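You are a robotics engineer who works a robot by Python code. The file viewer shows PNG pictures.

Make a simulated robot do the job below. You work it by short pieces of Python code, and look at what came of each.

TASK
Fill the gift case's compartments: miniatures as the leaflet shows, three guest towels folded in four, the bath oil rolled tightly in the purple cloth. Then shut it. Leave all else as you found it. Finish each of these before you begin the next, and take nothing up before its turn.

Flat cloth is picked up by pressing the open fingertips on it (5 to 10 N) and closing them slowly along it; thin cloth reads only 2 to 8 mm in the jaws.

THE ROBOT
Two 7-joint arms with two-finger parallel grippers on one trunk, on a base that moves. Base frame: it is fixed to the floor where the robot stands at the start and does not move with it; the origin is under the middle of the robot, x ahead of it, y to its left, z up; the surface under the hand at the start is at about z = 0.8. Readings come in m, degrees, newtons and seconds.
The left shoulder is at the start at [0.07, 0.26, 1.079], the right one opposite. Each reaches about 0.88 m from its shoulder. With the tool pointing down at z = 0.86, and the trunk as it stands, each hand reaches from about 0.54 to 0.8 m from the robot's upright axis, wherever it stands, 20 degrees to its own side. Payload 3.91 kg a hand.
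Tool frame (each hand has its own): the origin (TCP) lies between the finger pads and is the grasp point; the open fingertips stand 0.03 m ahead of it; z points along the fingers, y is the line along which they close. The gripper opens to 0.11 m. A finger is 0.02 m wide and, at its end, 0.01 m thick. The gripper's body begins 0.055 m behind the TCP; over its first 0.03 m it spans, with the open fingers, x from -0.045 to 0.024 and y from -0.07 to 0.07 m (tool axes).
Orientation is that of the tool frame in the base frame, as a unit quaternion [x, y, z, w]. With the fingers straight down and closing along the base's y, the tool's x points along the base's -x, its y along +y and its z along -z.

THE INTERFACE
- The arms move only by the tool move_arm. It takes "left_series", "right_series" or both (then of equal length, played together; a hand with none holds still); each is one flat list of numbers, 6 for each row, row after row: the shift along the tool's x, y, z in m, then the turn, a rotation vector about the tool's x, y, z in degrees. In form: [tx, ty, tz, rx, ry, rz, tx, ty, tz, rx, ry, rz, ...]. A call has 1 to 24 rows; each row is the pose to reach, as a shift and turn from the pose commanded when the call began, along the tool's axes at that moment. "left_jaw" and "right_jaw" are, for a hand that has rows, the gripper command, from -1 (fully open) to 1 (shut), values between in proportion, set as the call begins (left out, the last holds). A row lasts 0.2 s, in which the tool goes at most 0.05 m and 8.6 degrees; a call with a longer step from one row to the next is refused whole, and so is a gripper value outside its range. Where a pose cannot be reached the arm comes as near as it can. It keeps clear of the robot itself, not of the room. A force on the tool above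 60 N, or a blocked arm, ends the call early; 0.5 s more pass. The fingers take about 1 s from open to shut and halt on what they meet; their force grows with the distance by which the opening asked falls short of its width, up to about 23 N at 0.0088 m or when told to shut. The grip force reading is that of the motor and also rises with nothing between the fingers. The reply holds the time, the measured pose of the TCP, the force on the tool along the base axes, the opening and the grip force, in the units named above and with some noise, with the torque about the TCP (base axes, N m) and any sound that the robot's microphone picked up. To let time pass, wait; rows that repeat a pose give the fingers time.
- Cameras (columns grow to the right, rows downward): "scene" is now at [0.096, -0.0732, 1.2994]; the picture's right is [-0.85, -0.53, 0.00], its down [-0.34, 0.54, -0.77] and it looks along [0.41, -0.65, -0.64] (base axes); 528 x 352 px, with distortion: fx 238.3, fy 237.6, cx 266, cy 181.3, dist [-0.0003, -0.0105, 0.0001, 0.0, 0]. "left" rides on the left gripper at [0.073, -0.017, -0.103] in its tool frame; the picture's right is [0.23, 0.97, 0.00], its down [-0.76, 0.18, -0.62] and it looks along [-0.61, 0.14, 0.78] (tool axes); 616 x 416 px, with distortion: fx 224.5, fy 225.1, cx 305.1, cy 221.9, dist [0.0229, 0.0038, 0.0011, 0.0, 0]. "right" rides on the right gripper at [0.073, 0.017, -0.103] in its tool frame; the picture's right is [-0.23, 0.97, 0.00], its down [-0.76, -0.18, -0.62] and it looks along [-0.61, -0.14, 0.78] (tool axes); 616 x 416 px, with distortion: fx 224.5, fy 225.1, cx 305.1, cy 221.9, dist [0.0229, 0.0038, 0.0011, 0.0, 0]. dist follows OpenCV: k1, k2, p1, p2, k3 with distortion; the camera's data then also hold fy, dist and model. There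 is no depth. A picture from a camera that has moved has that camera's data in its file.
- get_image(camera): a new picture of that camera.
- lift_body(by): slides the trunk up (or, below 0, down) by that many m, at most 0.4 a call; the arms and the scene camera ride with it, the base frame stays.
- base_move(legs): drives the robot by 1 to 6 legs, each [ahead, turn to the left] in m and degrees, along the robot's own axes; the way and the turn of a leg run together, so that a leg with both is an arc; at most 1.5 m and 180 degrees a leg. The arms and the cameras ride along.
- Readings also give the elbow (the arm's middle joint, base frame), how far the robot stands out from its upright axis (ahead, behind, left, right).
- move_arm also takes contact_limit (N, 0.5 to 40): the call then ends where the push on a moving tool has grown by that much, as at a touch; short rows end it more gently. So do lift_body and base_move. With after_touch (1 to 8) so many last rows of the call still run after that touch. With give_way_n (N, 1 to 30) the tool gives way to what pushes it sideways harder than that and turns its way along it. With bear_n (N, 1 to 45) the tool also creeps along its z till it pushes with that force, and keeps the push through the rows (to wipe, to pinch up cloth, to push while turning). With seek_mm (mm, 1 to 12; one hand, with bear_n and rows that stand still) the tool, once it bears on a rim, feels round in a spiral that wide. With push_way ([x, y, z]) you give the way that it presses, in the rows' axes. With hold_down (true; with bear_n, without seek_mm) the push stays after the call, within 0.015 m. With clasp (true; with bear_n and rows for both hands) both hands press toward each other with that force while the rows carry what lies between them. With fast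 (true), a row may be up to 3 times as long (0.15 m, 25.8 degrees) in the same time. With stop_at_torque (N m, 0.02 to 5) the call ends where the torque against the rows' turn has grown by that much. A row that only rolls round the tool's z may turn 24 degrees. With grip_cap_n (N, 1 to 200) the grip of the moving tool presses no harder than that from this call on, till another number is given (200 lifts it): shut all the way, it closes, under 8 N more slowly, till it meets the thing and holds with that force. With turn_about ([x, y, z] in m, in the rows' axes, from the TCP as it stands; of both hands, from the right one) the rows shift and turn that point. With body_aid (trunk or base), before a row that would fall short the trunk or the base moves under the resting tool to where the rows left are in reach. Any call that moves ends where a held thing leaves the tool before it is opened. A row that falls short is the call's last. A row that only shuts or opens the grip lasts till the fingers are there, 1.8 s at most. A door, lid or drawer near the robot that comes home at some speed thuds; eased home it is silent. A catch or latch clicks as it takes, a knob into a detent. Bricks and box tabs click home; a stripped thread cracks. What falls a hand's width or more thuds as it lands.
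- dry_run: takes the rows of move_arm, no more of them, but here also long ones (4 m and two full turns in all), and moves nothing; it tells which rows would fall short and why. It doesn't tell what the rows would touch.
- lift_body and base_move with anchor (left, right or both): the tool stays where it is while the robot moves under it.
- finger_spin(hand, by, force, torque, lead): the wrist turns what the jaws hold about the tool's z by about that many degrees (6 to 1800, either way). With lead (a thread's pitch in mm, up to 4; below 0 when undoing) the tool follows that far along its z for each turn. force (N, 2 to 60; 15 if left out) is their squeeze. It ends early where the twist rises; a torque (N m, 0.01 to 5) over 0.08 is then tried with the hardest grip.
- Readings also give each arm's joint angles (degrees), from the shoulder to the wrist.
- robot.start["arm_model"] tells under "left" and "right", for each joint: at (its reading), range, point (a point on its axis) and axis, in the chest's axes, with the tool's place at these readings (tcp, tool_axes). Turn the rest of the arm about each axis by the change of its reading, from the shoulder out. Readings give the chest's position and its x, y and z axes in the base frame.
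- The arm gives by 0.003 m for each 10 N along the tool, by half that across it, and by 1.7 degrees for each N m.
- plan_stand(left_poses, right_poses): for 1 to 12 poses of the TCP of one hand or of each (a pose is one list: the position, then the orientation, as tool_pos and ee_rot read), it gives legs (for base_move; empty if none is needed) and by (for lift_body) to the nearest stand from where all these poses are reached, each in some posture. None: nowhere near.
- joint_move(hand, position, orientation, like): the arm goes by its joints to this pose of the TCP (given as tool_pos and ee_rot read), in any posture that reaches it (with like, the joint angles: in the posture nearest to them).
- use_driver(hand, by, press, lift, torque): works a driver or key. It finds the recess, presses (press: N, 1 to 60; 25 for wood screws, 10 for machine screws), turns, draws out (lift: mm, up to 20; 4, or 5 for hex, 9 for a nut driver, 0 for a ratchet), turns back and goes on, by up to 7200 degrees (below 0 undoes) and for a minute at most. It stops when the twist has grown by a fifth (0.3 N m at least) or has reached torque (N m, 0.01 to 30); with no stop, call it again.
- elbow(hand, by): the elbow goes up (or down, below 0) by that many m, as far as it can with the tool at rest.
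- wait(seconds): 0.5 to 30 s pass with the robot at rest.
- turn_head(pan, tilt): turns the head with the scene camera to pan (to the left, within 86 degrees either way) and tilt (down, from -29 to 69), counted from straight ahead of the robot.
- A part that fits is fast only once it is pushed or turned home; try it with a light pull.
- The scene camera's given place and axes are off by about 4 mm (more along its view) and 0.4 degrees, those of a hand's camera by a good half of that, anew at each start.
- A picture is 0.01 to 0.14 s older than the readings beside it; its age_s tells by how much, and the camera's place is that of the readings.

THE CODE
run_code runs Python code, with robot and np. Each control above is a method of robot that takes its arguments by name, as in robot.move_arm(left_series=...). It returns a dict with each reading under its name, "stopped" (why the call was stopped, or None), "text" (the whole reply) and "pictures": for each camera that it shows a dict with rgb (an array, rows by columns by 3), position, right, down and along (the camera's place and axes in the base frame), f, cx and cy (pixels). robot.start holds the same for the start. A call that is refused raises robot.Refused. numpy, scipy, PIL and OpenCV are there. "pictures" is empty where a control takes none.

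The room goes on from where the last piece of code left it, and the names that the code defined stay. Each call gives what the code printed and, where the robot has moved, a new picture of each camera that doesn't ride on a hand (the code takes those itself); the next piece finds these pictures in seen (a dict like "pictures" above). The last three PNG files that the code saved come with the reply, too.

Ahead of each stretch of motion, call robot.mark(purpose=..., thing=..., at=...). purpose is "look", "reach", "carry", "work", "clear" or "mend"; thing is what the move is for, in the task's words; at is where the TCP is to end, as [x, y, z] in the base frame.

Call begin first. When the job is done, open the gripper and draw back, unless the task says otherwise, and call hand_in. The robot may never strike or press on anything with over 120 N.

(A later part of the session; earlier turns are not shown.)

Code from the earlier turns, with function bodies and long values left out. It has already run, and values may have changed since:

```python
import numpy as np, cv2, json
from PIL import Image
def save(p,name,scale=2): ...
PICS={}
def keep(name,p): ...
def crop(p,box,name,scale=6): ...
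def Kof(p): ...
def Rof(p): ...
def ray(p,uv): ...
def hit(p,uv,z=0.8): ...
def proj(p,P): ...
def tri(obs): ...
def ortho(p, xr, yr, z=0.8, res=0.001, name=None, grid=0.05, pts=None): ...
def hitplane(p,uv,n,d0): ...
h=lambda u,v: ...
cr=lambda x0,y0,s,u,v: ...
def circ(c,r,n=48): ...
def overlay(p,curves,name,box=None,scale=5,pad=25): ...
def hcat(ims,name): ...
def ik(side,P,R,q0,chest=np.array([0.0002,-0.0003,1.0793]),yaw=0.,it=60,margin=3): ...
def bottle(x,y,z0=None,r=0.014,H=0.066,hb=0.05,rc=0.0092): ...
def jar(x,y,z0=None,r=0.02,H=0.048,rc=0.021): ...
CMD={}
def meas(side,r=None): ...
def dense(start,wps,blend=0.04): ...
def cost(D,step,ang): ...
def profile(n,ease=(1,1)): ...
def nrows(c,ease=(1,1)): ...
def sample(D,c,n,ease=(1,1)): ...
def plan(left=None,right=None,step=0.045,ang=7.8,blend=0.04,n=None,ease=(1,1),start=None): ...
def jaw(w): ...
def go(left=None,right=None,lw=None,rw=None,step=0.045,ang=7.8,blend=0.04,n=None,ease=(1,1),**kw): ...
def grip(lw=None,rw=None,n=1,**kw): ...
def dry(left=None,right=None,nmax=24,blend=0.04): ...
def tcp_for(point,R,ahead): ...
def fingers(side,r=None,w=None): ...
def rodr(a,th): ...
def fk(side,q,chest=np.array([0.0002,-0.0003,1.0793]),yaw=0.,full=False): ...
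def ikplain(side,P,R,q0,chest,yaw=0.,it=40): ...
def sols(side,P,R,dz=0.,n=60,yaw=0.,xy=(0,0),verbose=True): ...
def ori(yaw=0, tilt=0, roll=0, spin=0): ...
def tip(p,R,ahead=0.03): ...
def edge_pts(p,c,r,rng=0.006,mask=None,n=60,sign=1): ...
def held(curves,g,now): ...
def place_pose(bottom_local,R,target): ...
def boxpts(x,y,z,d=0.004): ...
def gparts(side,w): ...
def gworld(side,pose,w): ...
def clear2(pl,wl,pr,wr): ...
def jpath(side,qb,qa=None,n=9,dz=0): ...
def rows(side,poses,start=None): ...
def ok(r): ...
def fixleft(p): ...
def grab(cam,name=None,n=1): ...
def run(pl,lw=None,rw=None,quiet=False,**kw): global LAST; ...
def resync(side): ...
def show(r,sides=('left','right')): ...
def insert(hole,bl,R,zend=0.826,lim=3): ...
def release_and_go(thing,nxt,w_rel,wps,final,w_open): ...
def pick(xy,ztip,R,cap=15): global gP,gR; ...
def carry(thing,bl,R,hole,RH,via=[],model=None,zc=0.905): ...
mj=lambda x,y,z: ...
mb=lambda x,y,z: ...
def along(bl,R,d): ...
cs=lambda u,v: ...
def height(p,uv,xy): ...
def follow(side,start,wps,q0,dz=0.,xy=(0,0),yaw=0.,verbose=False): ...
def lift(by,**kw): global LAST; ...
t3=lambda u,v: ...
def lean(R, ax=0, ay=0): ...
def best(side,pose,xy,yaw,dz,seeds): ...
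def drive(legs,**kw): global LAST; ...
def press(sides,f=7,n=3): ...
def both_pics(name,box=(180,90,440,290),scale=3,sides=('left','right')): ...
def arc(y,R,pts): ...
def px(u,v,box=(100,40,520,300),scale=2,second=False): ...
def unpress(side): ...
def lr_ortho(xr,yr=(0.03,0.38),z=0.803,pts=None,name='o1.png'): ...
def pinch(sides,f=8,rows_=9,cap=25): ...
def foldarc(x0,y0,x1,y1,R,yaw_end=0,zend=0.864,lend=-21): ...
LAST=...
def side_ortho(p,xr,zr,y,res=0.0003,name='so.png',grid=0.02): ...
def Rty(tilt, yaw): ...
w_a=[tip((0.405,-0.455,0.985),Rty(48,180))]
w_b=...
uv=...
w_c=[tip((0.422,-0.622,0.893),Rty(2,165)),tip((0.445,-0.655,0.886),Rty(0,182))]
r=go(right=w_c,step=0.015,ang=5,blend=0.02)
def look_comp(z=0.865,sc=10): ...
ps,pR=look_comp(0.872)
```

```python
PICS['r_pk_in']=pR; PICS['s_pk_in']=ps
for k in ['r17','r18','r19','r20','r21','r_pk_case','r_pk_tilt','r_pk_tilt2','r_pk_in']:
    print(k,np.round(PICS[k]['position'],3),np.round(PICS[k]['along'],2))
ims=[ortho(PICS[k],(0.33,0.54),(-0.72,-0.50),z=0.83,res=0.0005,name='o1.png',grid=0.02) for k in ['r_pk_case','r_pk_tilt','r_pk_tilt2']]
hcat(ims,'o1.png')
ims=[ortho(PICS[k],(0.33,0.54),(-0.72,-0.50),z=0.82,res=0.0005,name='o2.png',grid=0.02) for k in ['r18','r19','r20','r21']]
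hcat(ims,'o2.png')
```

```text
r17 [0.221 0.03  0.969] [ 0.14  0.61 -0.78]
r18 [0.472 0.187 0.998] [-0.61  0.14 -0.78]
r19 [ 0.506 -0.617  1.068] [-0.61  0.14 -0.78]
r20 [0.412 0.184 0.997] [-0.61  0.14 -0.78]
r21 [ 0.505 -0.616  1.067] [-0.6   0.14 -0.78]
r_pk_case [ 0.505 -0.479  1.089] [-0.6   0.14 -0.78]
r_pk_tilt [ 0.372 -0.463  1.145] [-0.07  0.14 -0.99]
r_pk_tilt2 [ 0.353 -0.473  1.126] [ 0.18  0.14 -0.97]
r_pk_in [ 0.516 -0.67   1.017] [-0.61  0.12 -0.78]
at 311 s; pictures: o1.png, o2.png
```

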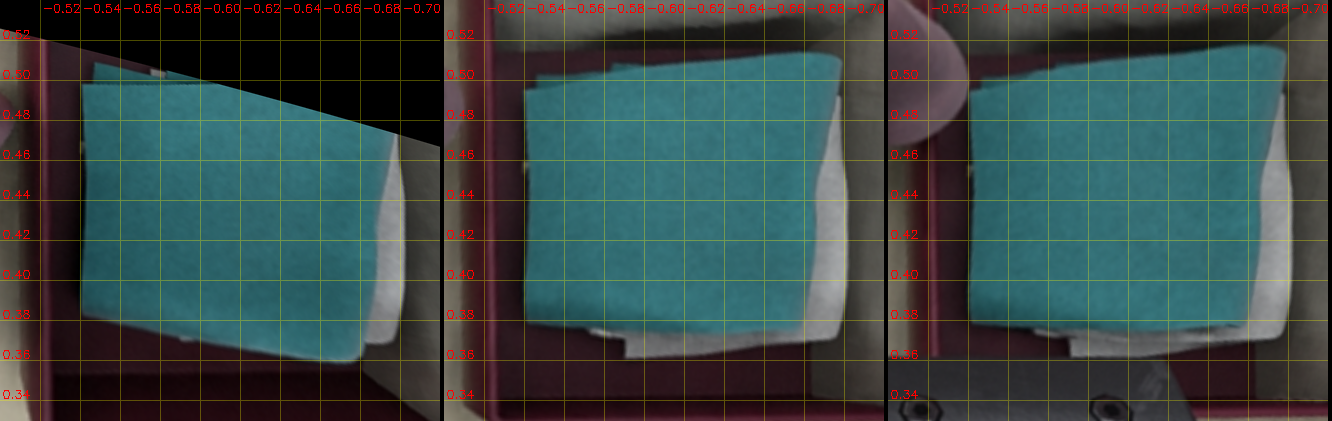

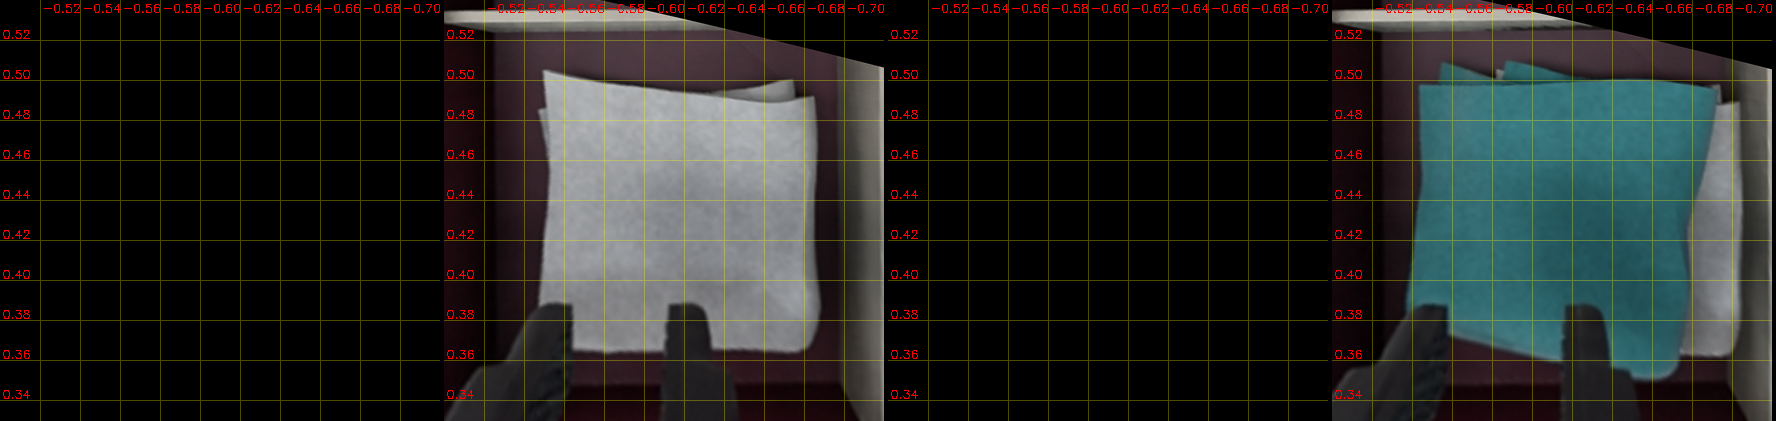

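```python
YH=0.195
w1=[tip((0.44,-0.615,0.95),Rty(0,180)),tip((0.43,-0.56,1.035),Rty(0,180)),tip((0.41,-0.35,1.03),Rty(5,180)),tip((0.36,0.0,1.0),Rty(20,180)),tip((0.335,YH,0.965),Rty(30,180))]
w2=[tip((0.37,YH,0.885),Rty(28,180)),tip((0.40,YH,0.85),Rty(15,180)),tip((0.43,YH,0.816),Rty(0,180))]
r=dry(right=w1+w2,blend=0.04)
print(follow('right',CMD['right'],w1+w2,LAST['right_joint angles'],dz=0.197,xy=(-0.0686,-0.0074),yaw=13.2))
```

```text
rows 28 | right hand would fall short: row 4, 5, 6, 7, 19, 20 (row 4: joint 3, 5 at its end (1 is at the shoulder); short by 0.07 m and 0.0 degrees; another posture of the arm reaches the last pose; with body_aid the robot looks for a place from which the rows are in reach)
(np.float64(0.0843), 1, array([  76,  -21, -108,   40,  -72,    2,  -13]))
at 311 s; pictures: scene
```

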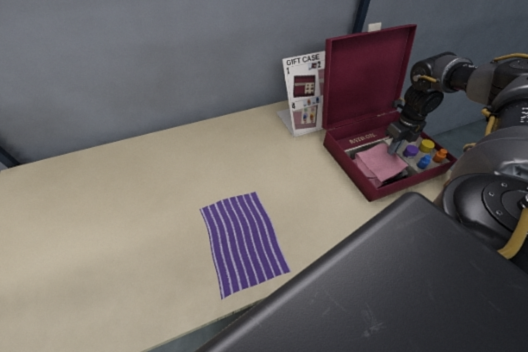

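```python
w1=[tip((0.44,-0.615,0.945),Rty(6,180)),tip((0.43,-0.565,1.025),Rty(22,180)),tip((0.42,-0.42,1.02),Rty(25,180)),tip((0.38,-0.1,0.985),Rty(25,180)),tip((0.365,YH,0.965),Rty(28,180))]
w2=[tip((0.39,YH,0.885),Rty(26,180)),tip((0.415,YH,0.85),Rty(14,180)),tip((0.44,YH,0.816),Rty(0,180))]
r=dry(right=w1,blend=0.04)
r=dry(right=w1+w2,blend=0.04)
print(follow('right',CMD['right'],w1+w2,LAST['right_joint angles'],dz=0.197,xy=(-0.0686,-0.0074),yaw=13.2,verbose=True))
```

```text
rows 22 | right hand would fall short: row 9, 10, 11, 12, 13, 14, 15, 16, 17, 18, 19, 20, 21, 22 (row 9: joint 4, 5 at its end (1 is at the shoulder); short by 0.017 m and 0.0 degrees; the last pose is in reach with the trunk moved by 0.05 m; with body_aid the robot looks for a place from which the rows are in reach)
rows 27 | right hand would fall short: row 8, 9, 10, 11, 12, 13, 14, 15, 16, 17, 18, 19, 20, 21 (row 8: joint 4, 5 at its end (1 is at the shoulder); short by 0.012 m and 0.0 degrees; another posture of the arm reaches the last pose; with body_aid the robot looks for a place from which the rows are in reach)
[ 0.44 -0.65  0.93] [  86   83 -106   66  -71    7  -94] 0.0
[ 0.44 -0.63  0.95] [  90   87 -103   75  -73    3  -89] 0.0
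[ 0.44 -0.61  0.98] [ 81  91 -89  84 -75   0 -84] 0.0
[ 0.43 -0.6   1.  ] [ 58  95 -65  93 -71   0 -78] 0.0
[ 0.43 -0.58  1.03] [ 45 101 -56 103 -63   1 -72] 0.0
[ 0.42 -0.56  1.04] [ 40 106 -53 111 -56  -1 -66] 0.0
[ 0.42 -0.53  1.05] [ 37 108 -50 117 -53  -4 -60] 0.0
[ 0.41 -0.5   1.05] [ 32 108 -46 123 -53  -8 -55] 0.0
[ 0.41 -0.47  1.05] [ 26 107 -39 128 -54 -11 -49] 0.0
[ 0.41 -0.44  1.05] [ 16 106 -29 132 -55 -15 -42] 0.0
[ 0.41 -0.42  1.05] [  0 108 -15 136 -52 -19 -35] 0.0
[ 0.4  -0.39  1.04] [-16 117  -8 140 -43 -23 -28] 0.0
[ 0.4  -0.36  1.04] [-27 127  -5 142 -33 -28 -22] 0.0
[ 0.4  -0.33  1.04] [-34 133   0 143 -32 -32 -14] 0.013
[ 0.39 -0.3   1.03] [-41 138   8 143 -35 -35  -5] 0.029
[ 0.39 -0.27  1.03] [-47 142  17 143 -42 -37   7] 0.041
[ 0.38 -0.24  1.03] [-53 146  27 143 -51 -37  19] 0.048
[ 0.38 -0.21  1.02] [-62 146  44 143 -68 -34  33] 0.05
[ 0.38 -0.18  1.02] [-65 146  52 143 -76 -31  41] 0.062
[ 0.37 -0.15  1.02] [-65 146  56 143 -78 -29  47] 0.083
[ 0.37 -0.12  1.01] [-65 146  59 143 -80 -28  53] 0.105
[ 0.37 -0.09  1.01] [-65 146  61 143 -82 -27  58] 0.129
[ 0.37 -0.07  1.01] [-65 146  63 143 -83 -26  63] 0.152
[ 0.36 -0.04  1.01] [-65 146  64 143 -83 -26  67] 0.173
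[ 0.36 -0.01  1.01] [-65 146  65 143 -83 -25  71] 0.195
[0.36 0.02 1.  ] [-65 146  66 143 -83 -25  75] 0.219
[0.36 0.05 1.  ] [-65 146  66 143 -83 -25  78] 0.243
[0.36 0.08 1.  ] [-65 146  67 142 -83 -24  82] 0.27
[0.36 0.11 1.  ] [-65 146  68 140 -83 -24  85] 0.298
[0.35 0.14 1.  ] [-65 146  68 139 -83 -24  88] 0.326
[0.35 0.17 0.99] [-65 146  68 137 -83 -24  91] 0.355
[0.36 0.19 0.97] [-65 146  67 136 -83 -26  93] 0.386
[0.37 0.2  0.95] [-65 146  64 135 -83 -30  93] 0.407
[0.38 0.2  0.92] [-65 146  63 133 -83 -31  87] 0.425
[0.39 0.2  0.9 ] [-65 146  62 125 -74 -30  67] 0.417
[0.4  0.2  0.88] [-65 146  61 118 -64 -25  53] 0.407
[0.42 0.2  0.87] [-65 146  59 112 -57 -20  42] 0.402
[0.43 0.2  0.86] [-65 146  57 107 -51 -13  35] 0.402
[0.44 0.2  0.85] [-65 146  56 104 -48  -8  30] 0.404
[0.44 0.2  0.85] [-65 146  55 102 -46  -6  28] 0.406
(np.float64(0.6248), 1, array([-65, 146,  55, 102, -46,  -6,  28]))
at 311 s; pictures: scene
```

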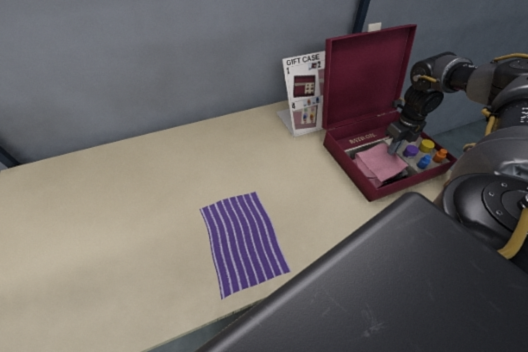

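```python
w1=[tip((0.44,-0.615,0.945),Rty(6,180)),tip((0.435,-0.565,1.015),Rty(18,180)),tip((0.435,-0.47,1.0),Rty(14,180)),tip((0.435,-0.36,0.972),Rty(4,180)),tip((0.425,-0.08,0.972),Rty(4,180)),tip((0.385,0.10,0.97),Rty(18,180)),tip((0.365,YH,0.962),Rty(28,180))]
r=dry(right=w1,blend=0.04)
r=dry(right=w1+w2,blend=0.04)
```

```text
rows 22 | right hand would fall short: row 22 (row 22: joint 2, 5 at its end (1 is at the shoulder); short by 0.008 m and 1.0 degrees; the last pose is in reach with the trunk moved by 0.05 m; with body_aid the robot looks for a place from which the rows are in reach)
rows 27 | every row is in reach
at 311 s; pictures: scene
```

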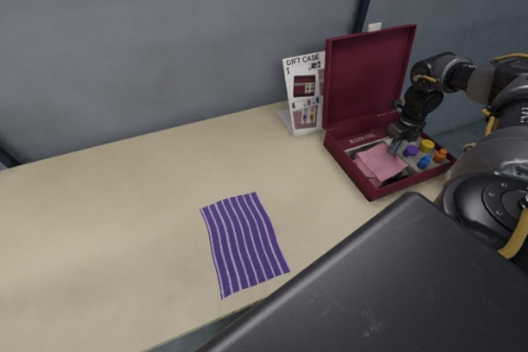

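```python
YH=0.19
w1[-1]=tip((0.372,YH,0.955),Rty(25,180))
r=dry(right=w1,blend=0.04)
if ok(r):
    robot.mark(purpose='mend',thing='pink guest towel',at=list(w1[-1][0]))
    r=go(right=w1,step=0.035,ang=6,blend=0.04,rw=0)
    pR=grab('right',None,2); crop(pR,(140,40,500,300),'c.png',3)
    ps0=grab('scene',None,2)
    uv=proj(ps0,np.array([[0.43,-0.60,0.87]]))[0]
    crop(ps0,(int(uv[0]-50),int(uv[1]-36),int(uv[0]+50),int(uv[1]+36)),'c1.png',7)
    LAST=robot.turn_head(pan=15,tilt=55)
    ps=grab('scene',None,4)
    uv=proj(ps,np.array([[0.39,YH,0.88]]))[0]
    crop(ps,(int(uv[0]-60),int(uv[1]-45),int(uv[0]+60),int(uv[1]+45)),'c2.png',8)
```

```text
rows 22 | every row is in reach
t=319.6 stopped=None
  right [0.359  0.1887 0.9808] err [-0.3 -1.3 -1.4] 0.4deg F [0.0, -0.1, -0.6] w 0.0056 g 3.4 q [ 100  -23 -112   90  -78  -11   37]
at 322 s; pictures: scene, c.png, c1.png, c2.png
```

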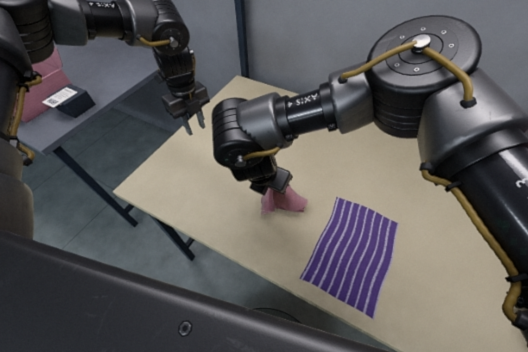

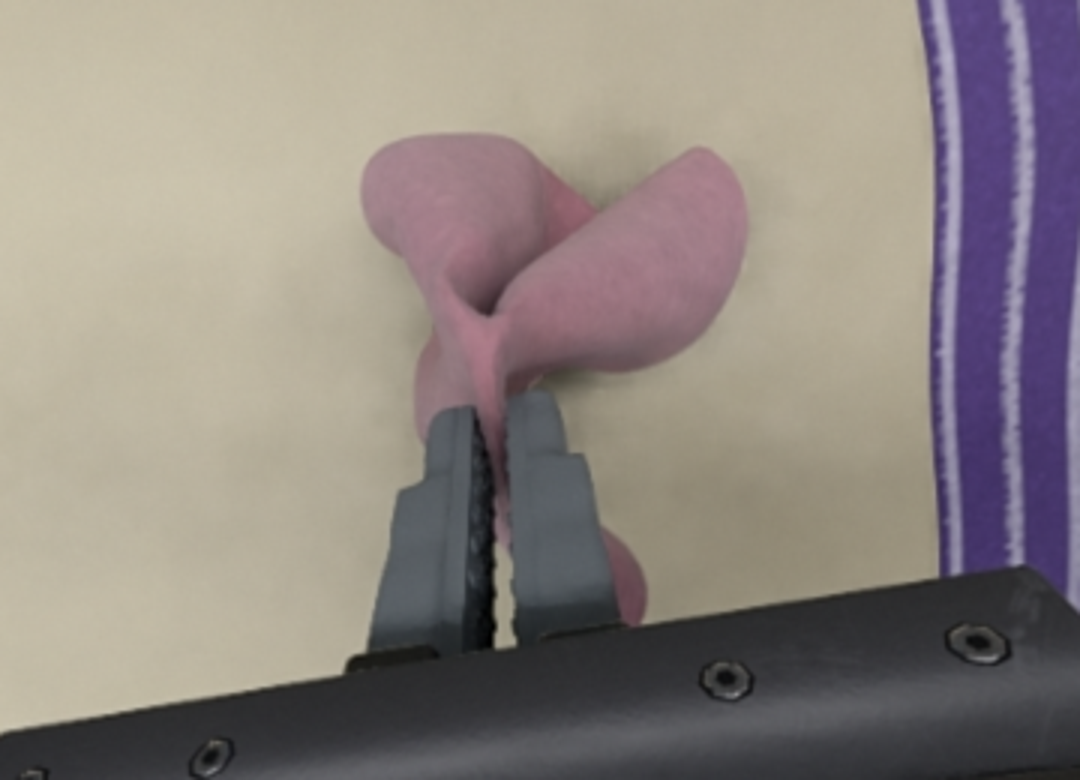

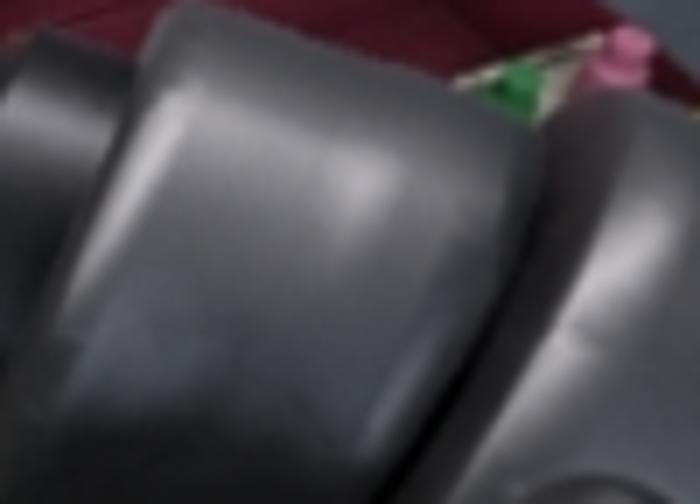

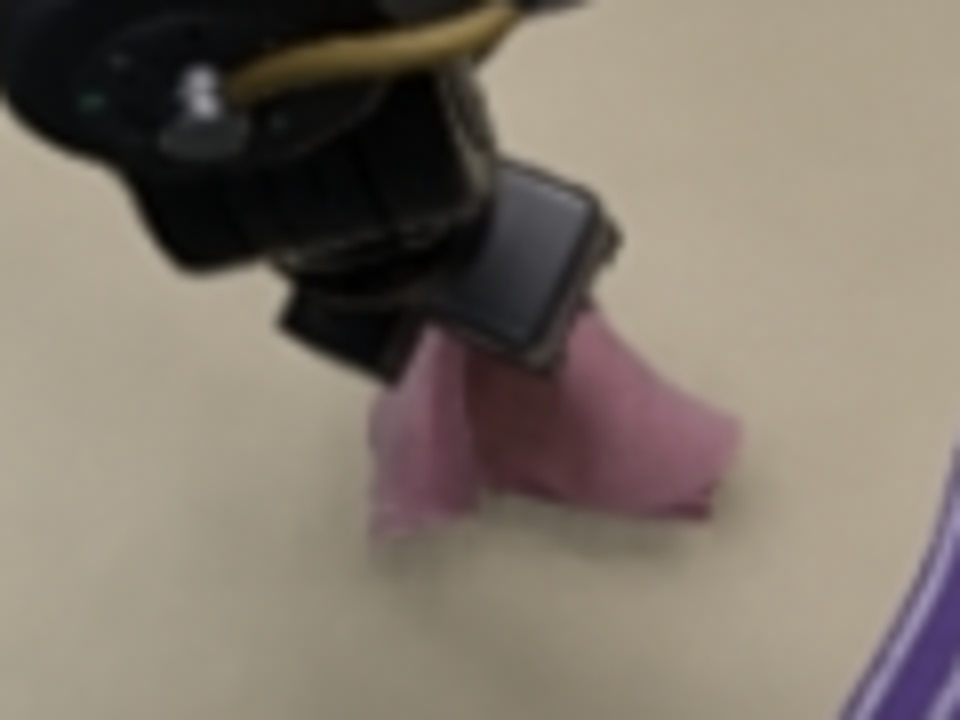

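```python
w2=[tip((0.39,YH+0.005,0.89),Rty(24,180)),tip((0.41,YH+0.01,0.858),Rty(14,180))]
robot.mark(purpose='mend',thing='pink guest towel',at=list(w2[-1][0]))
r=go(right=w2,step=0.015,ang=5,blend=0.02)
pR=grab('right',None,2); crop(pR,(100,20,540,320),'c.png',2)
pL=grab('left',None,2); crop(pL,(200,140,420,300),'c1.png',4)
ps=grab('scene',None,4)
uv=proj(ps,np.array([[0.40,YH,0.82]]))[0]
crop(ps,(int(uv[0]-60),int(uv[1]-45),int(uv[0]+60),int(uv[1]+45)),'c2.png',8)
```

```text
t=324.1 stopped=None
  right [0.4029 0.1995 0.8856] err [ 0.2 -0.5 -1.5] 0.2deg F [0.1, -0.1, -0.4] w 0.0056 g 3.8 q [  86  -20 -116   67  -69   -8   13]
at 324 s; pictures: scene, c.png, c1.png, c2.png
```

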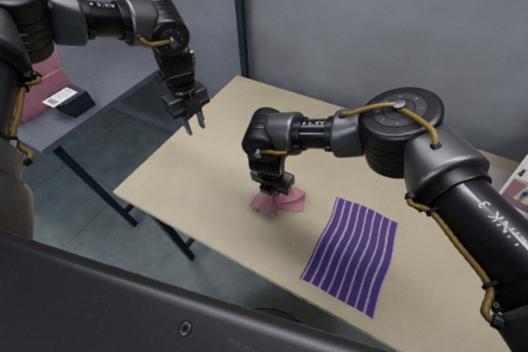

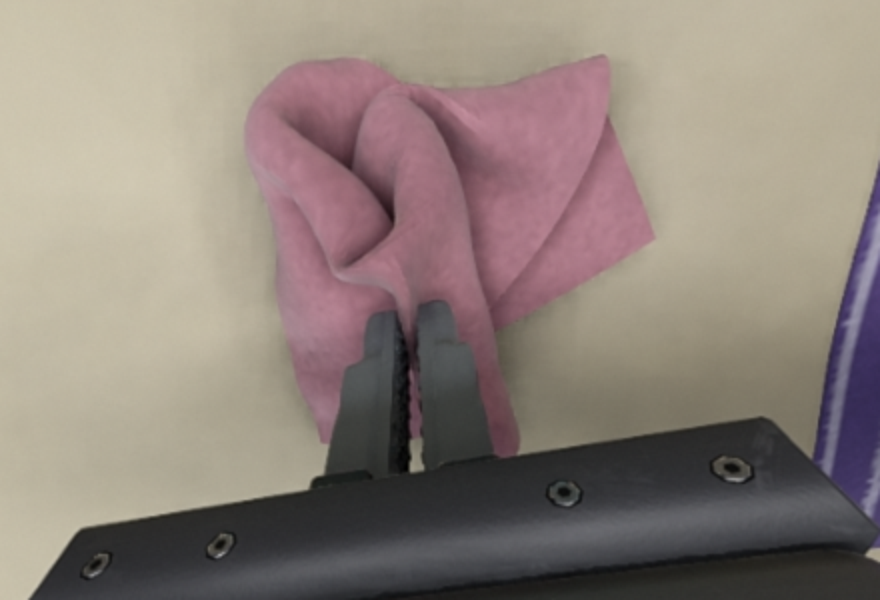

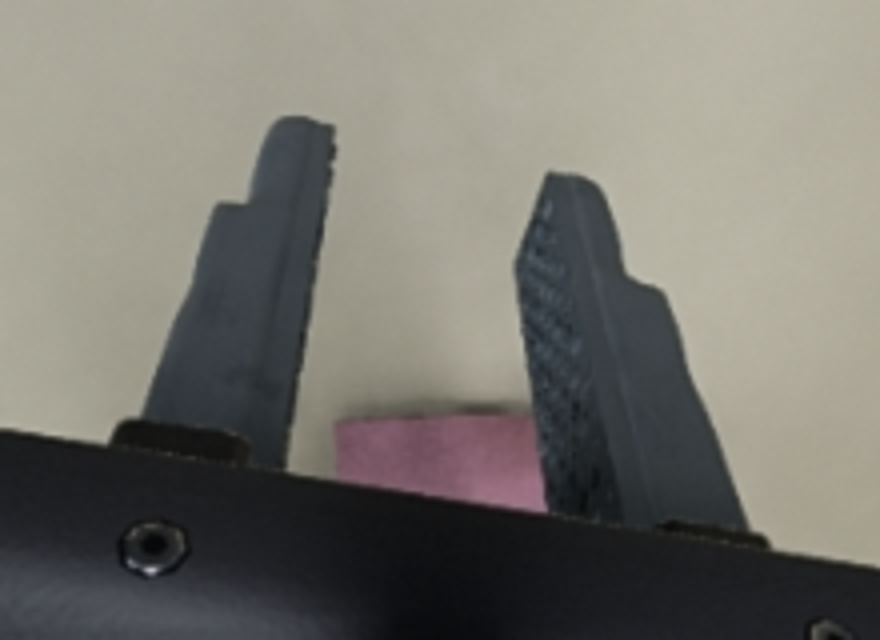

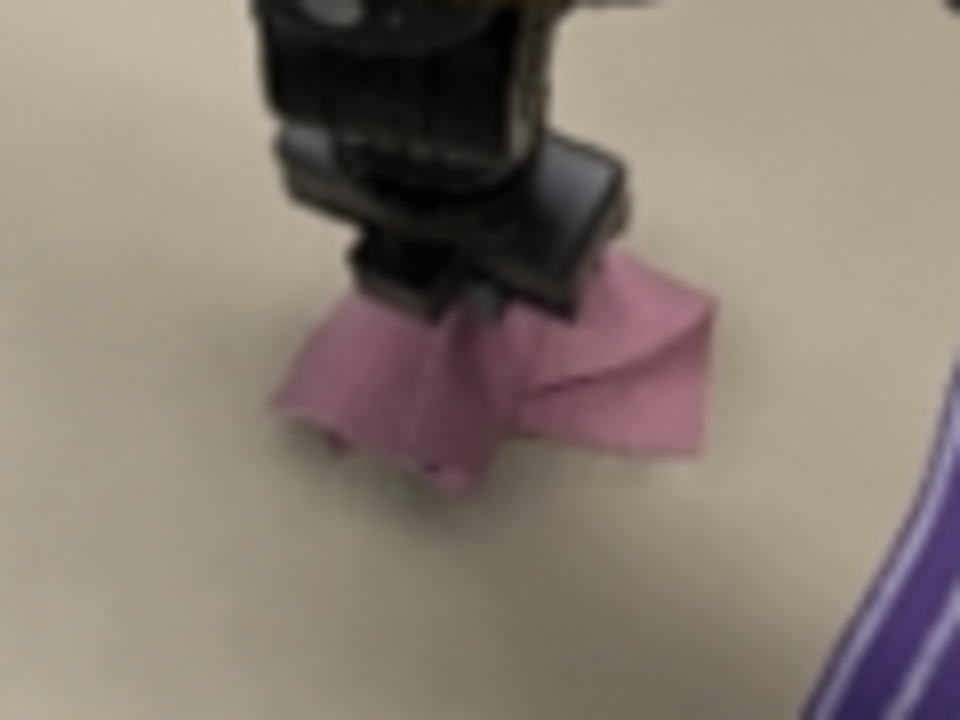

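```python
print('L3',hit(pR,(100+653/2,20+238/2),0.803),'ear',hit(pR,(100+608/2,20+58/2),0.81))
for u,v in [(272,405),(335,450),(455,492),(700,455)]:
    print(hit(ps,cr(int(uv[0]-60),int(uv[1]-45),8,u,v),0.803))
w3=[tip((0.45,0.20,0.925),Rty(20,180)),tip((0.51,0.195,0.945),Rty(26,180)),tip((0.55,0.19,0.93),Rty(30,180))]
r=dry(right=w3,blend=0.03)
if ok(r):
    robot.mark(purpose='mend',thing='pink guest towel',at=list(w3[-1][0]))
    grip(rw=0,n=2,grip_cap_n=200)
    r=go(right=w3,step=0.025,ang=5,blend=0.03)
    pR=grab('right',None,2); crop(pR,(100,20,540,320),'c.png',2)
    pL=grab('left',None,2); crop(pL,(200,140,420,300),'c1.png',4)
    ps=grab('scene',None,4)
    ortho(ps,(0.26,0.62),(0.02,0.38),z=0.803,res=0.0005,name='o1.png',grid=0.02)
```

```text
L3 [0.4123 0.1004 0.803 ] ear [0.4751 0.1178 0.81  ]
[0.3514 0.2631 0.803 ]
[0.3456 0.2308 0.803 ]
[0.3516 0.1803 0.803 ]
[0.4119 0.1023 0.803 ]
rows 6 | every row is in reach
t=324.6 stopped=None
  right [0.4028 0.1994 0.8858] err [ 0.1 -0.6 -1.3] 0.3deg F [0.2, -0.1, -0.3] w 0.0056 g 4.0 q [  86  -20 -116   68  -69   -8   13]
t=327.0 stopped=None
  right [0.5346 0.1885 0.9549] err [-0.4 -1.5 -1.1] 0.5deg F [0.2, -0.1, -0.6] w 0.0056 g 4.0 q [  93  -18 -120   58  -66  -12    3]
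at 327 s; pictures: scene, c.png, c1.png, o1.png
```

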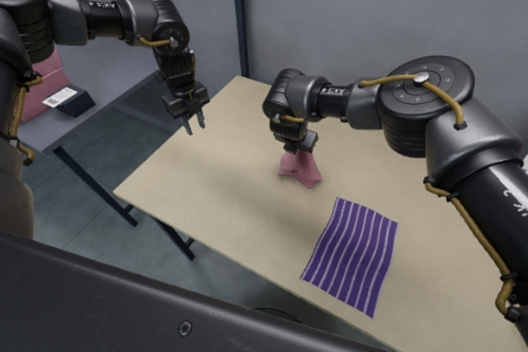

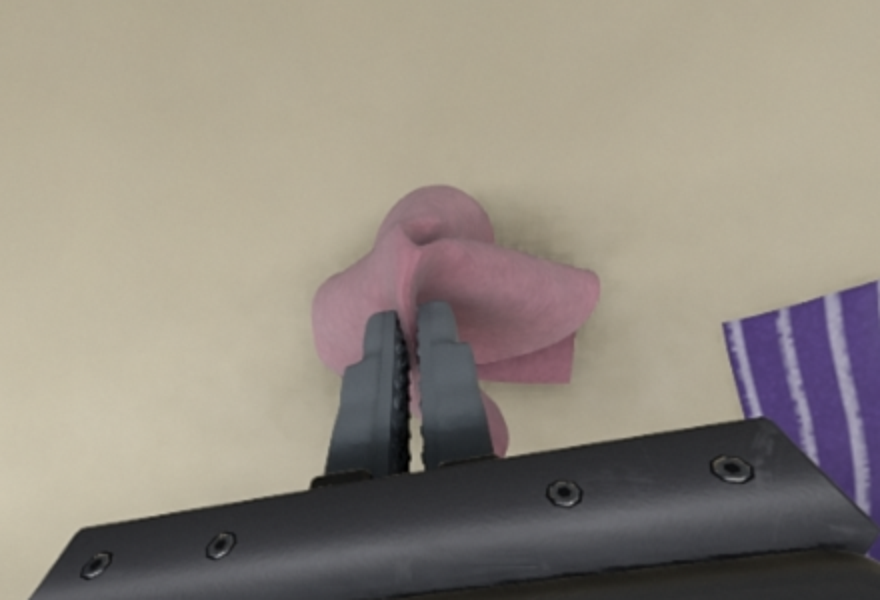

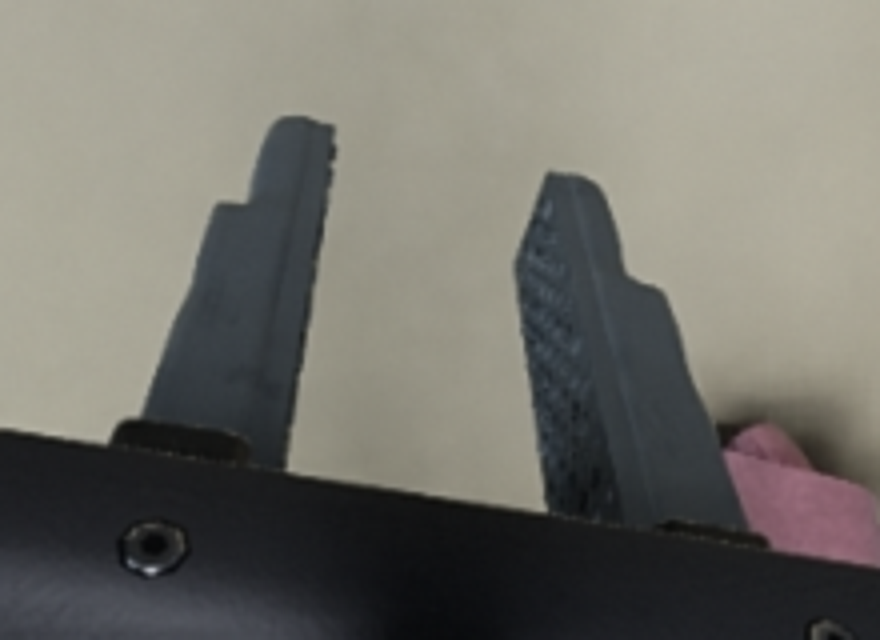

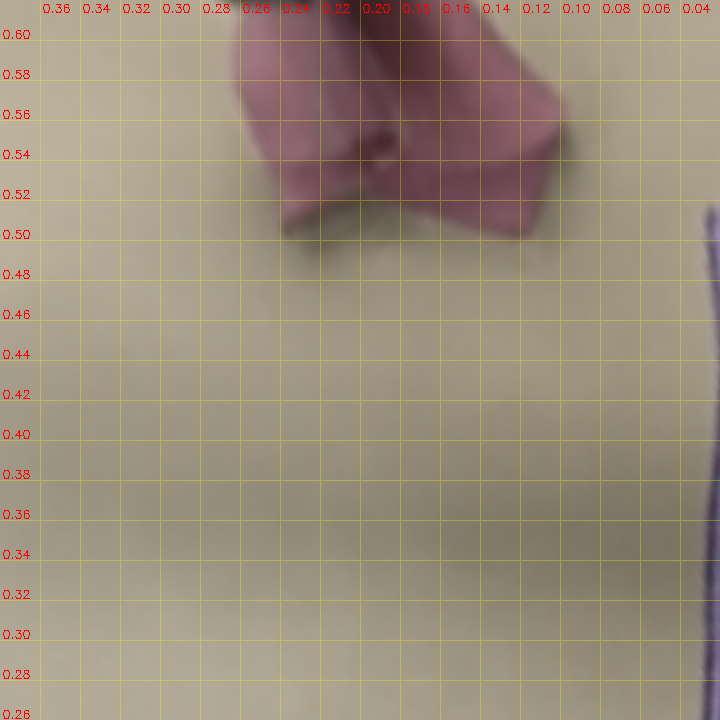

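```python
def zoom(p,pt,hw,hh,name,sc,gain=1.6):
    uv=proj(p,np.array([pt],float))[0]; x0,y0=int(uv[0]-hw),int(uv[1]-hh)
    im=Image.fromarray(p['rgb']).crop((x0,y0,x0+2*hw,y0+2*hh)).resize((2*hw*sc,2*hh*sc),Image.LANCZOS)
    a=np.array(im).astype(float); m=a.mean(); a=np.clip((a-m)*gain+m+10,0,255).astype(np.uint8)
    Image.fromarray(a).save(name); return x0,y0,sc
ps=grab('scene',None,6)
print(zoom(ps,(0.53,0.18,0.85),36,32,'c2.png',14))
save(pL,'l.png')
```

```text
(261, 135, 14)
at 327 s; pictures: c2.png, l.png
```

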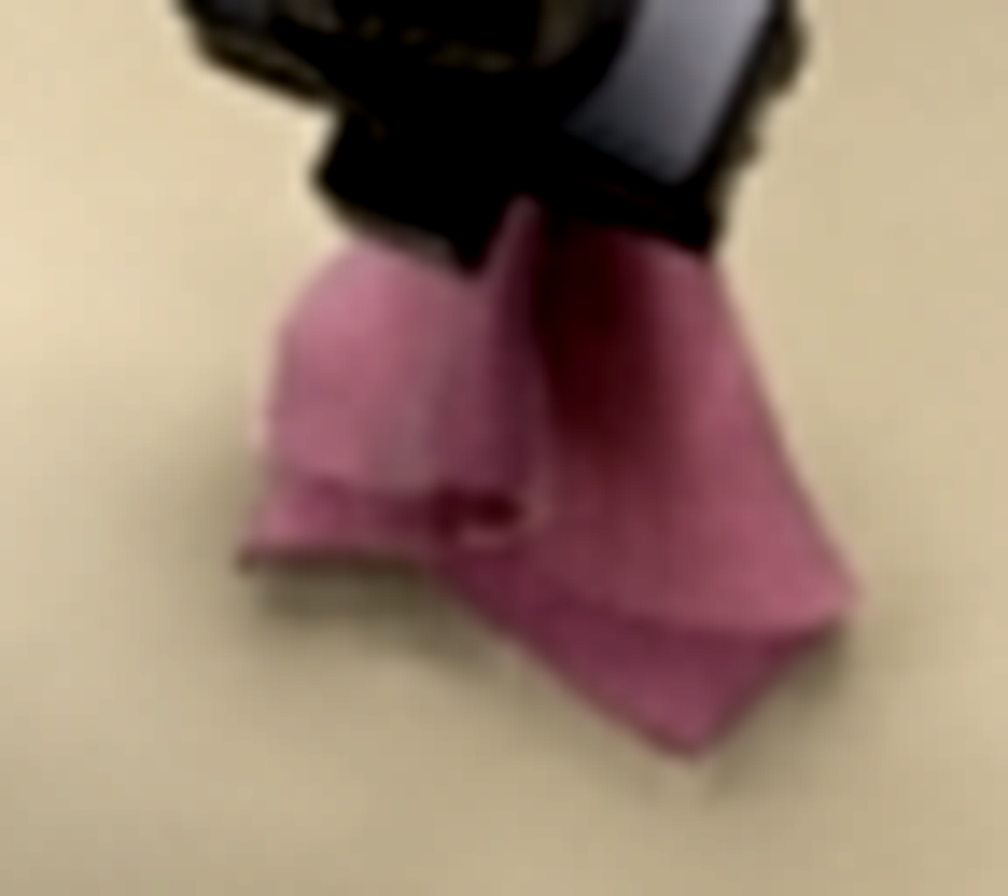

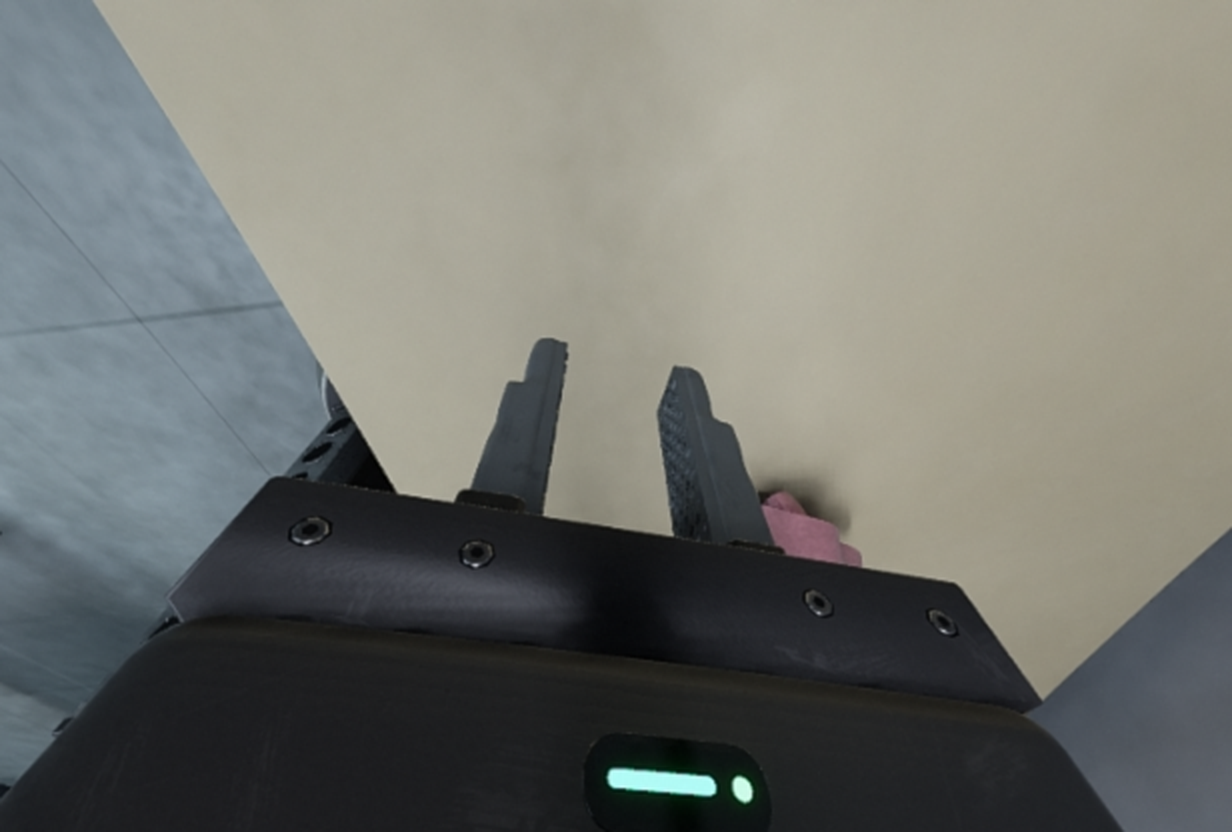

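```python
w4=[tip((0.545,0.18,1.0),Rty(32,180)),tip((0.535,0.17,1.05),Rty(36,180))]
w5=[tip((0.47,0.17,0.975),Rty(22,180)),tip((0.39,0.175,0.89),Rty(5,180)),tip((0.31,0.18,0.835),Rty(-5,180))]
r=dry(right=w4,blend=0.02); r=dry(right=w4+w5,blend=0.01)
```

```text
rows 5 | every row is in reach
rows 11 | every row is in reach
at 327 s; pictures: scene
```

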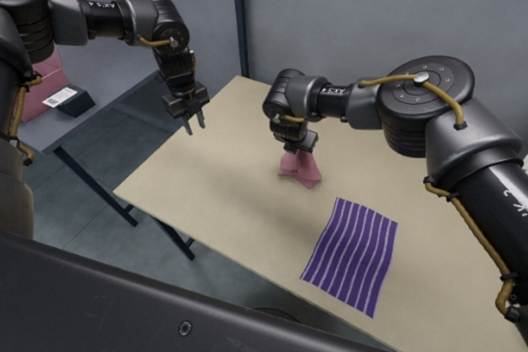

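```python
robot.mark(purpose='mend',thing='pink guest towel',at=list(w4[-1][0]))
r=go(right=w4,step=0.03,ang=5,blend=0.02)
ps=grab('scene',None,6); pR=grab('right',None,2); pL=grab('left',None,2)
zoom(ps,(0.53,0.17,0.92),45,45,'c2.png',10)
crop(pR,(100,20,540,320),'c.png',2)
```

```text
t=329.1 stopped=None
  right [0.517  0.169  1.0733] err [-0.4 -1.  -1. ] 0.2deg F [0.5, -0.1, -0.7] w 0.0056 g 3.7 q [ 108  -14 -114   77  -75  -12   16]
at 333 s; pictures: scene, c2.png, c.png
```

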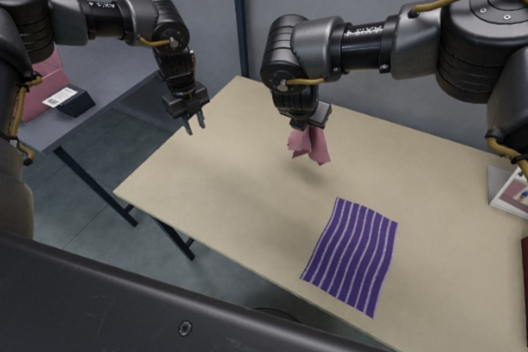

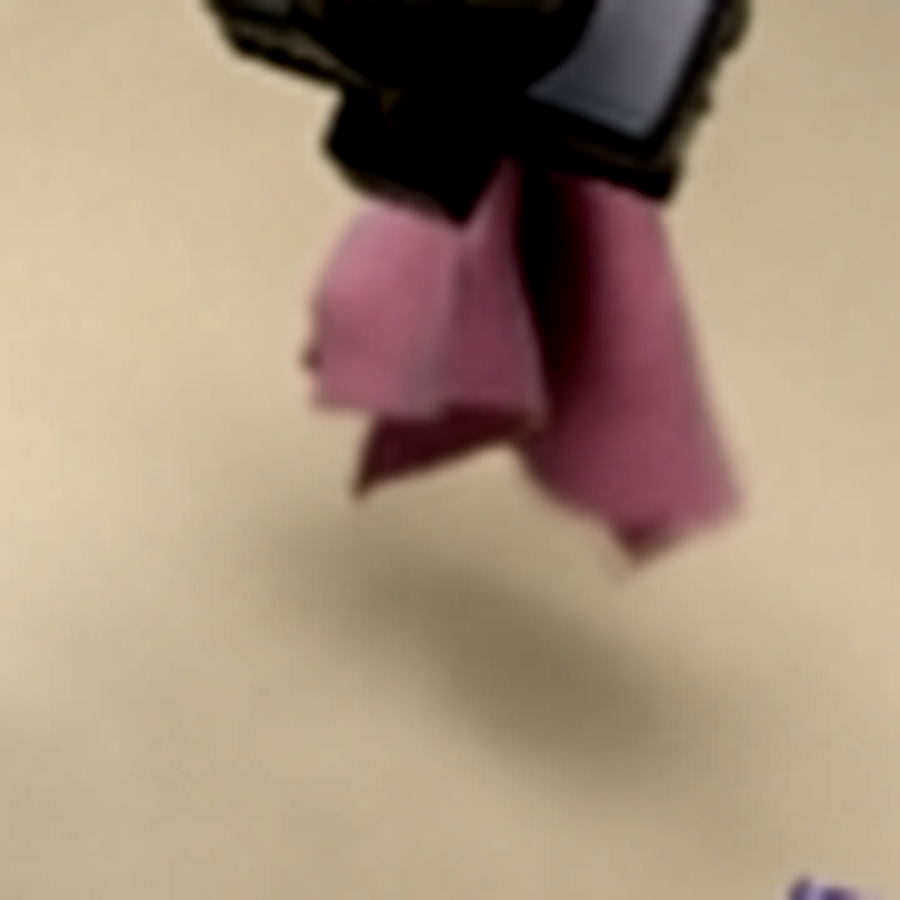

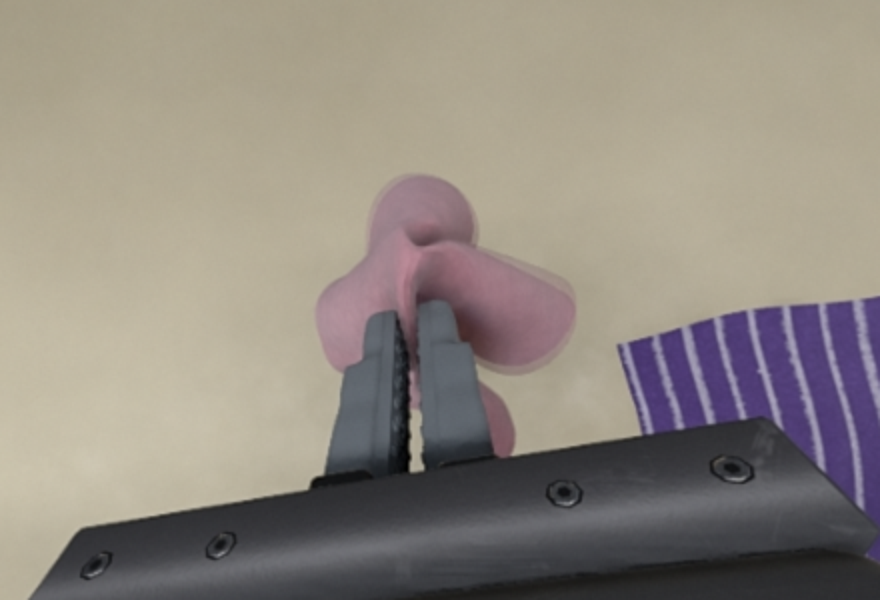

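```python
w5=[tip((0.47,0.172,0.985),Rty(22,180)),tip((0.39,0.18,0.90),Rty(5,180)),tip((0.31,0.185,0.84),Rty(-5,180))]
robot.mark(purpose='mend',thing='pink guest towel',at=list(w5[-1][0]))
r=go(right=w5,step=0.028,ang=5,blend=0.02)
ps=grab('scene',None,6); pR=grab('right',None,2); pL=grab('left',None,2)
zoom(ps,(0.40,0.18,0.82),50,45,'c2.png',10)
save(pR,'r.png')
ortho(ps,(0.22,0.58),(0.02,0.38),z=0.803,res=0.0005,name='o1.png',grid=0.02)
```

```text
t=335.8 stopped=None
  right [0.3123 0.1847 0.8678] err [-0.3 -0.3 -2.1] 0.3deg F [0.1, 0.0, -0.4] w 0.0056 g 3.9 q [  82  -17 -112   76  -68    2   17]
at 336 s; pictures: scene, c2.png, r.png, o1.png
```

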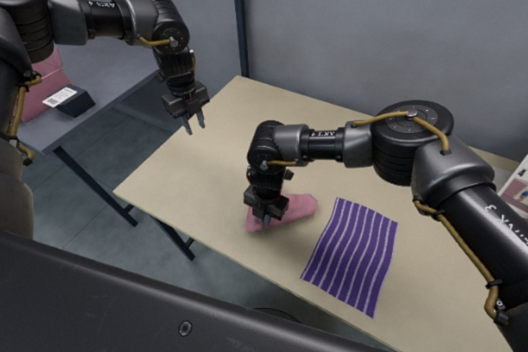

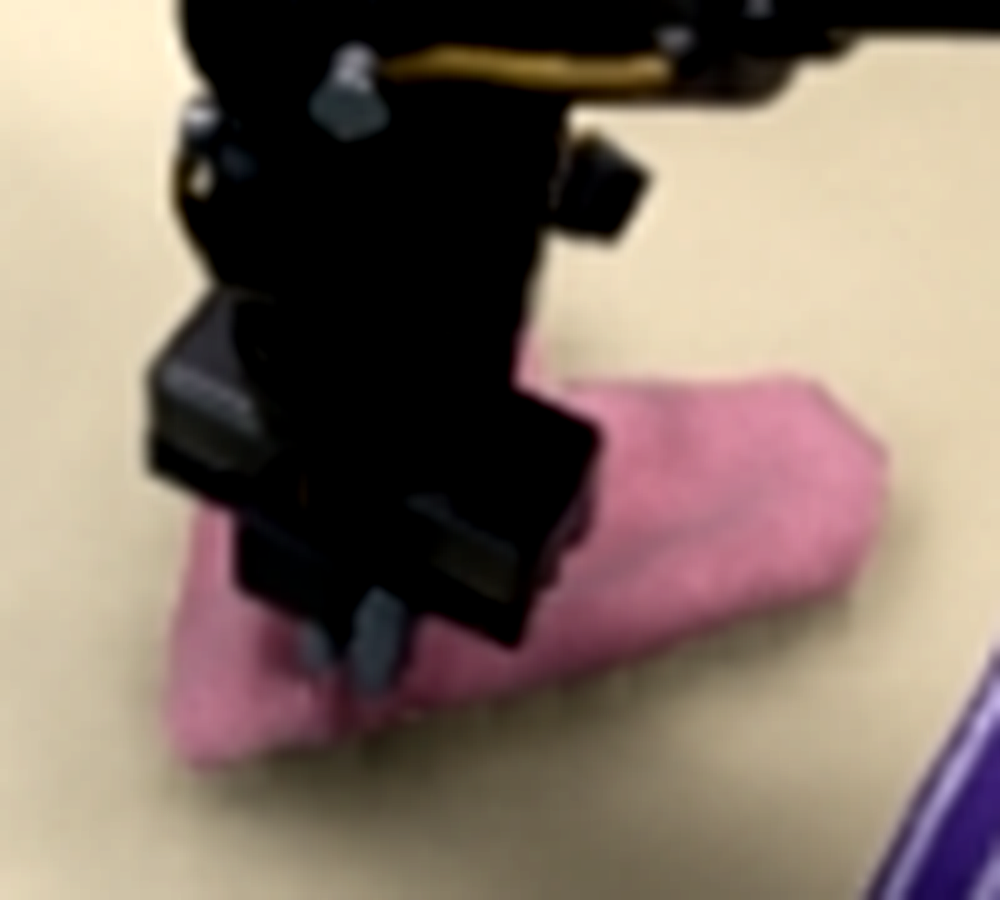

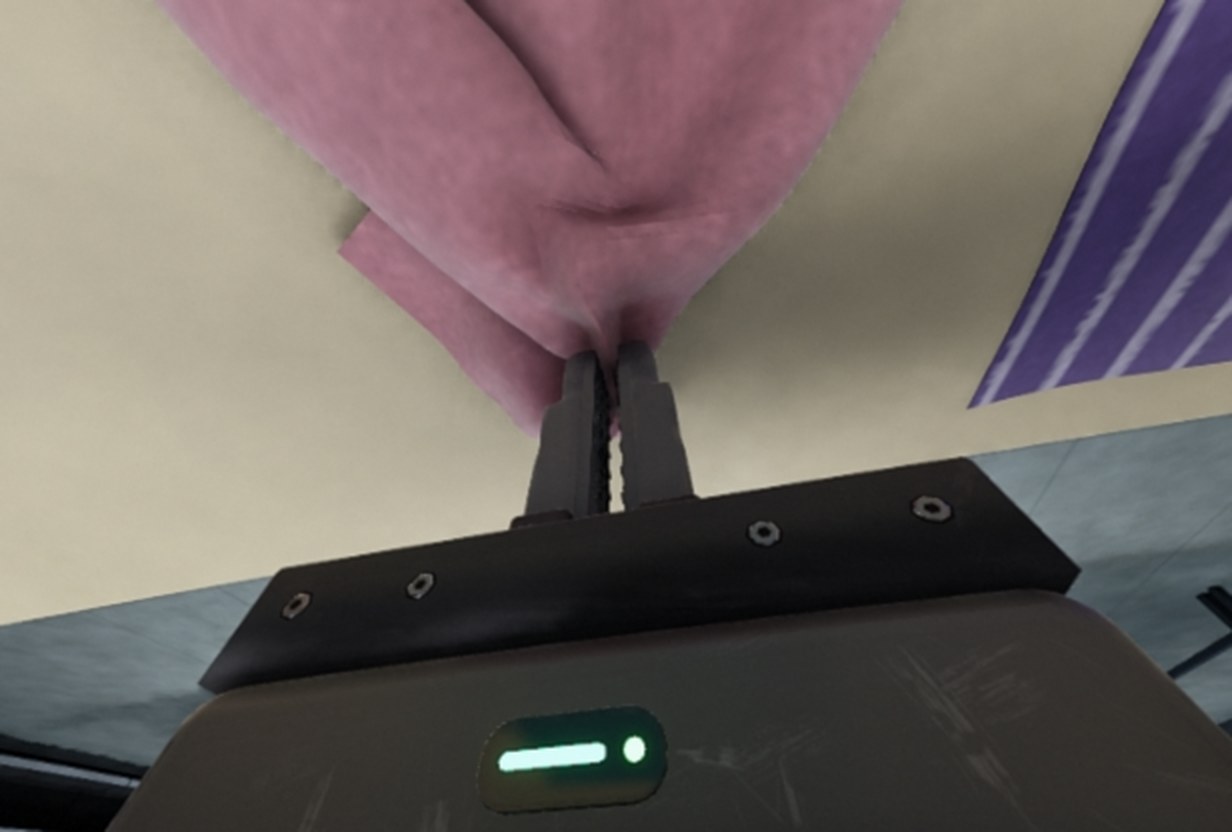

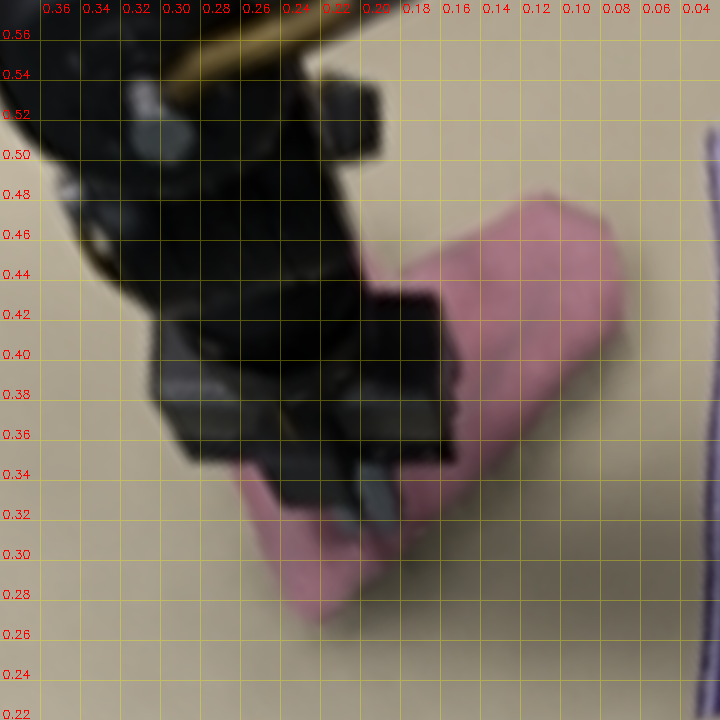

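```python
wup=[tip((0.312,0.183,0.88),Rty(-3,180)),tip((0.37,0.10,0.95),Rty(0,150)),tip((0.40,0.04,0.965),ori(115))]
r=dry(right=wup)
robot.mark(purpose='mend',thing='pink guest towel',at=list(wup[-1][0]))
grip(rw=0.034,n=2,quiet=True)
r=go(right=wup,step=0.04,blend=0.03)
ps=grab('scene',None,6); pR=grab('right',None,2); pL=grab('left',None,2)
zoom(ps,(0.40,0.18,0.82),50,45,'c2.png',10)
a=ortho(ps,(0.22,0.58),(0.02,0.38),z=0.803,res=0.0005,name='o1.png',grid=0.02)
b=ortho(pR,(0.22,0.58),(0.02,0.38),z=0.803,res=0.0005,name='o1.png',grid=0.02)
hcat([a,b],'o1.png'); save(pL,'l.png')
```

```text
rows 11 | every row is in reach
t=339.8 stopped=None
  right [0.3993 0.0392 0.9932] err [-0.7 -0.8 -1.8] 0.3deg F [-0.2, 0.1, -0.6] w 0.0337 g 0.0 q [ 102    8 -111  105  -68    6   85]
at 340 s; pictures: scene, c2.png, o1.png, l.png
```

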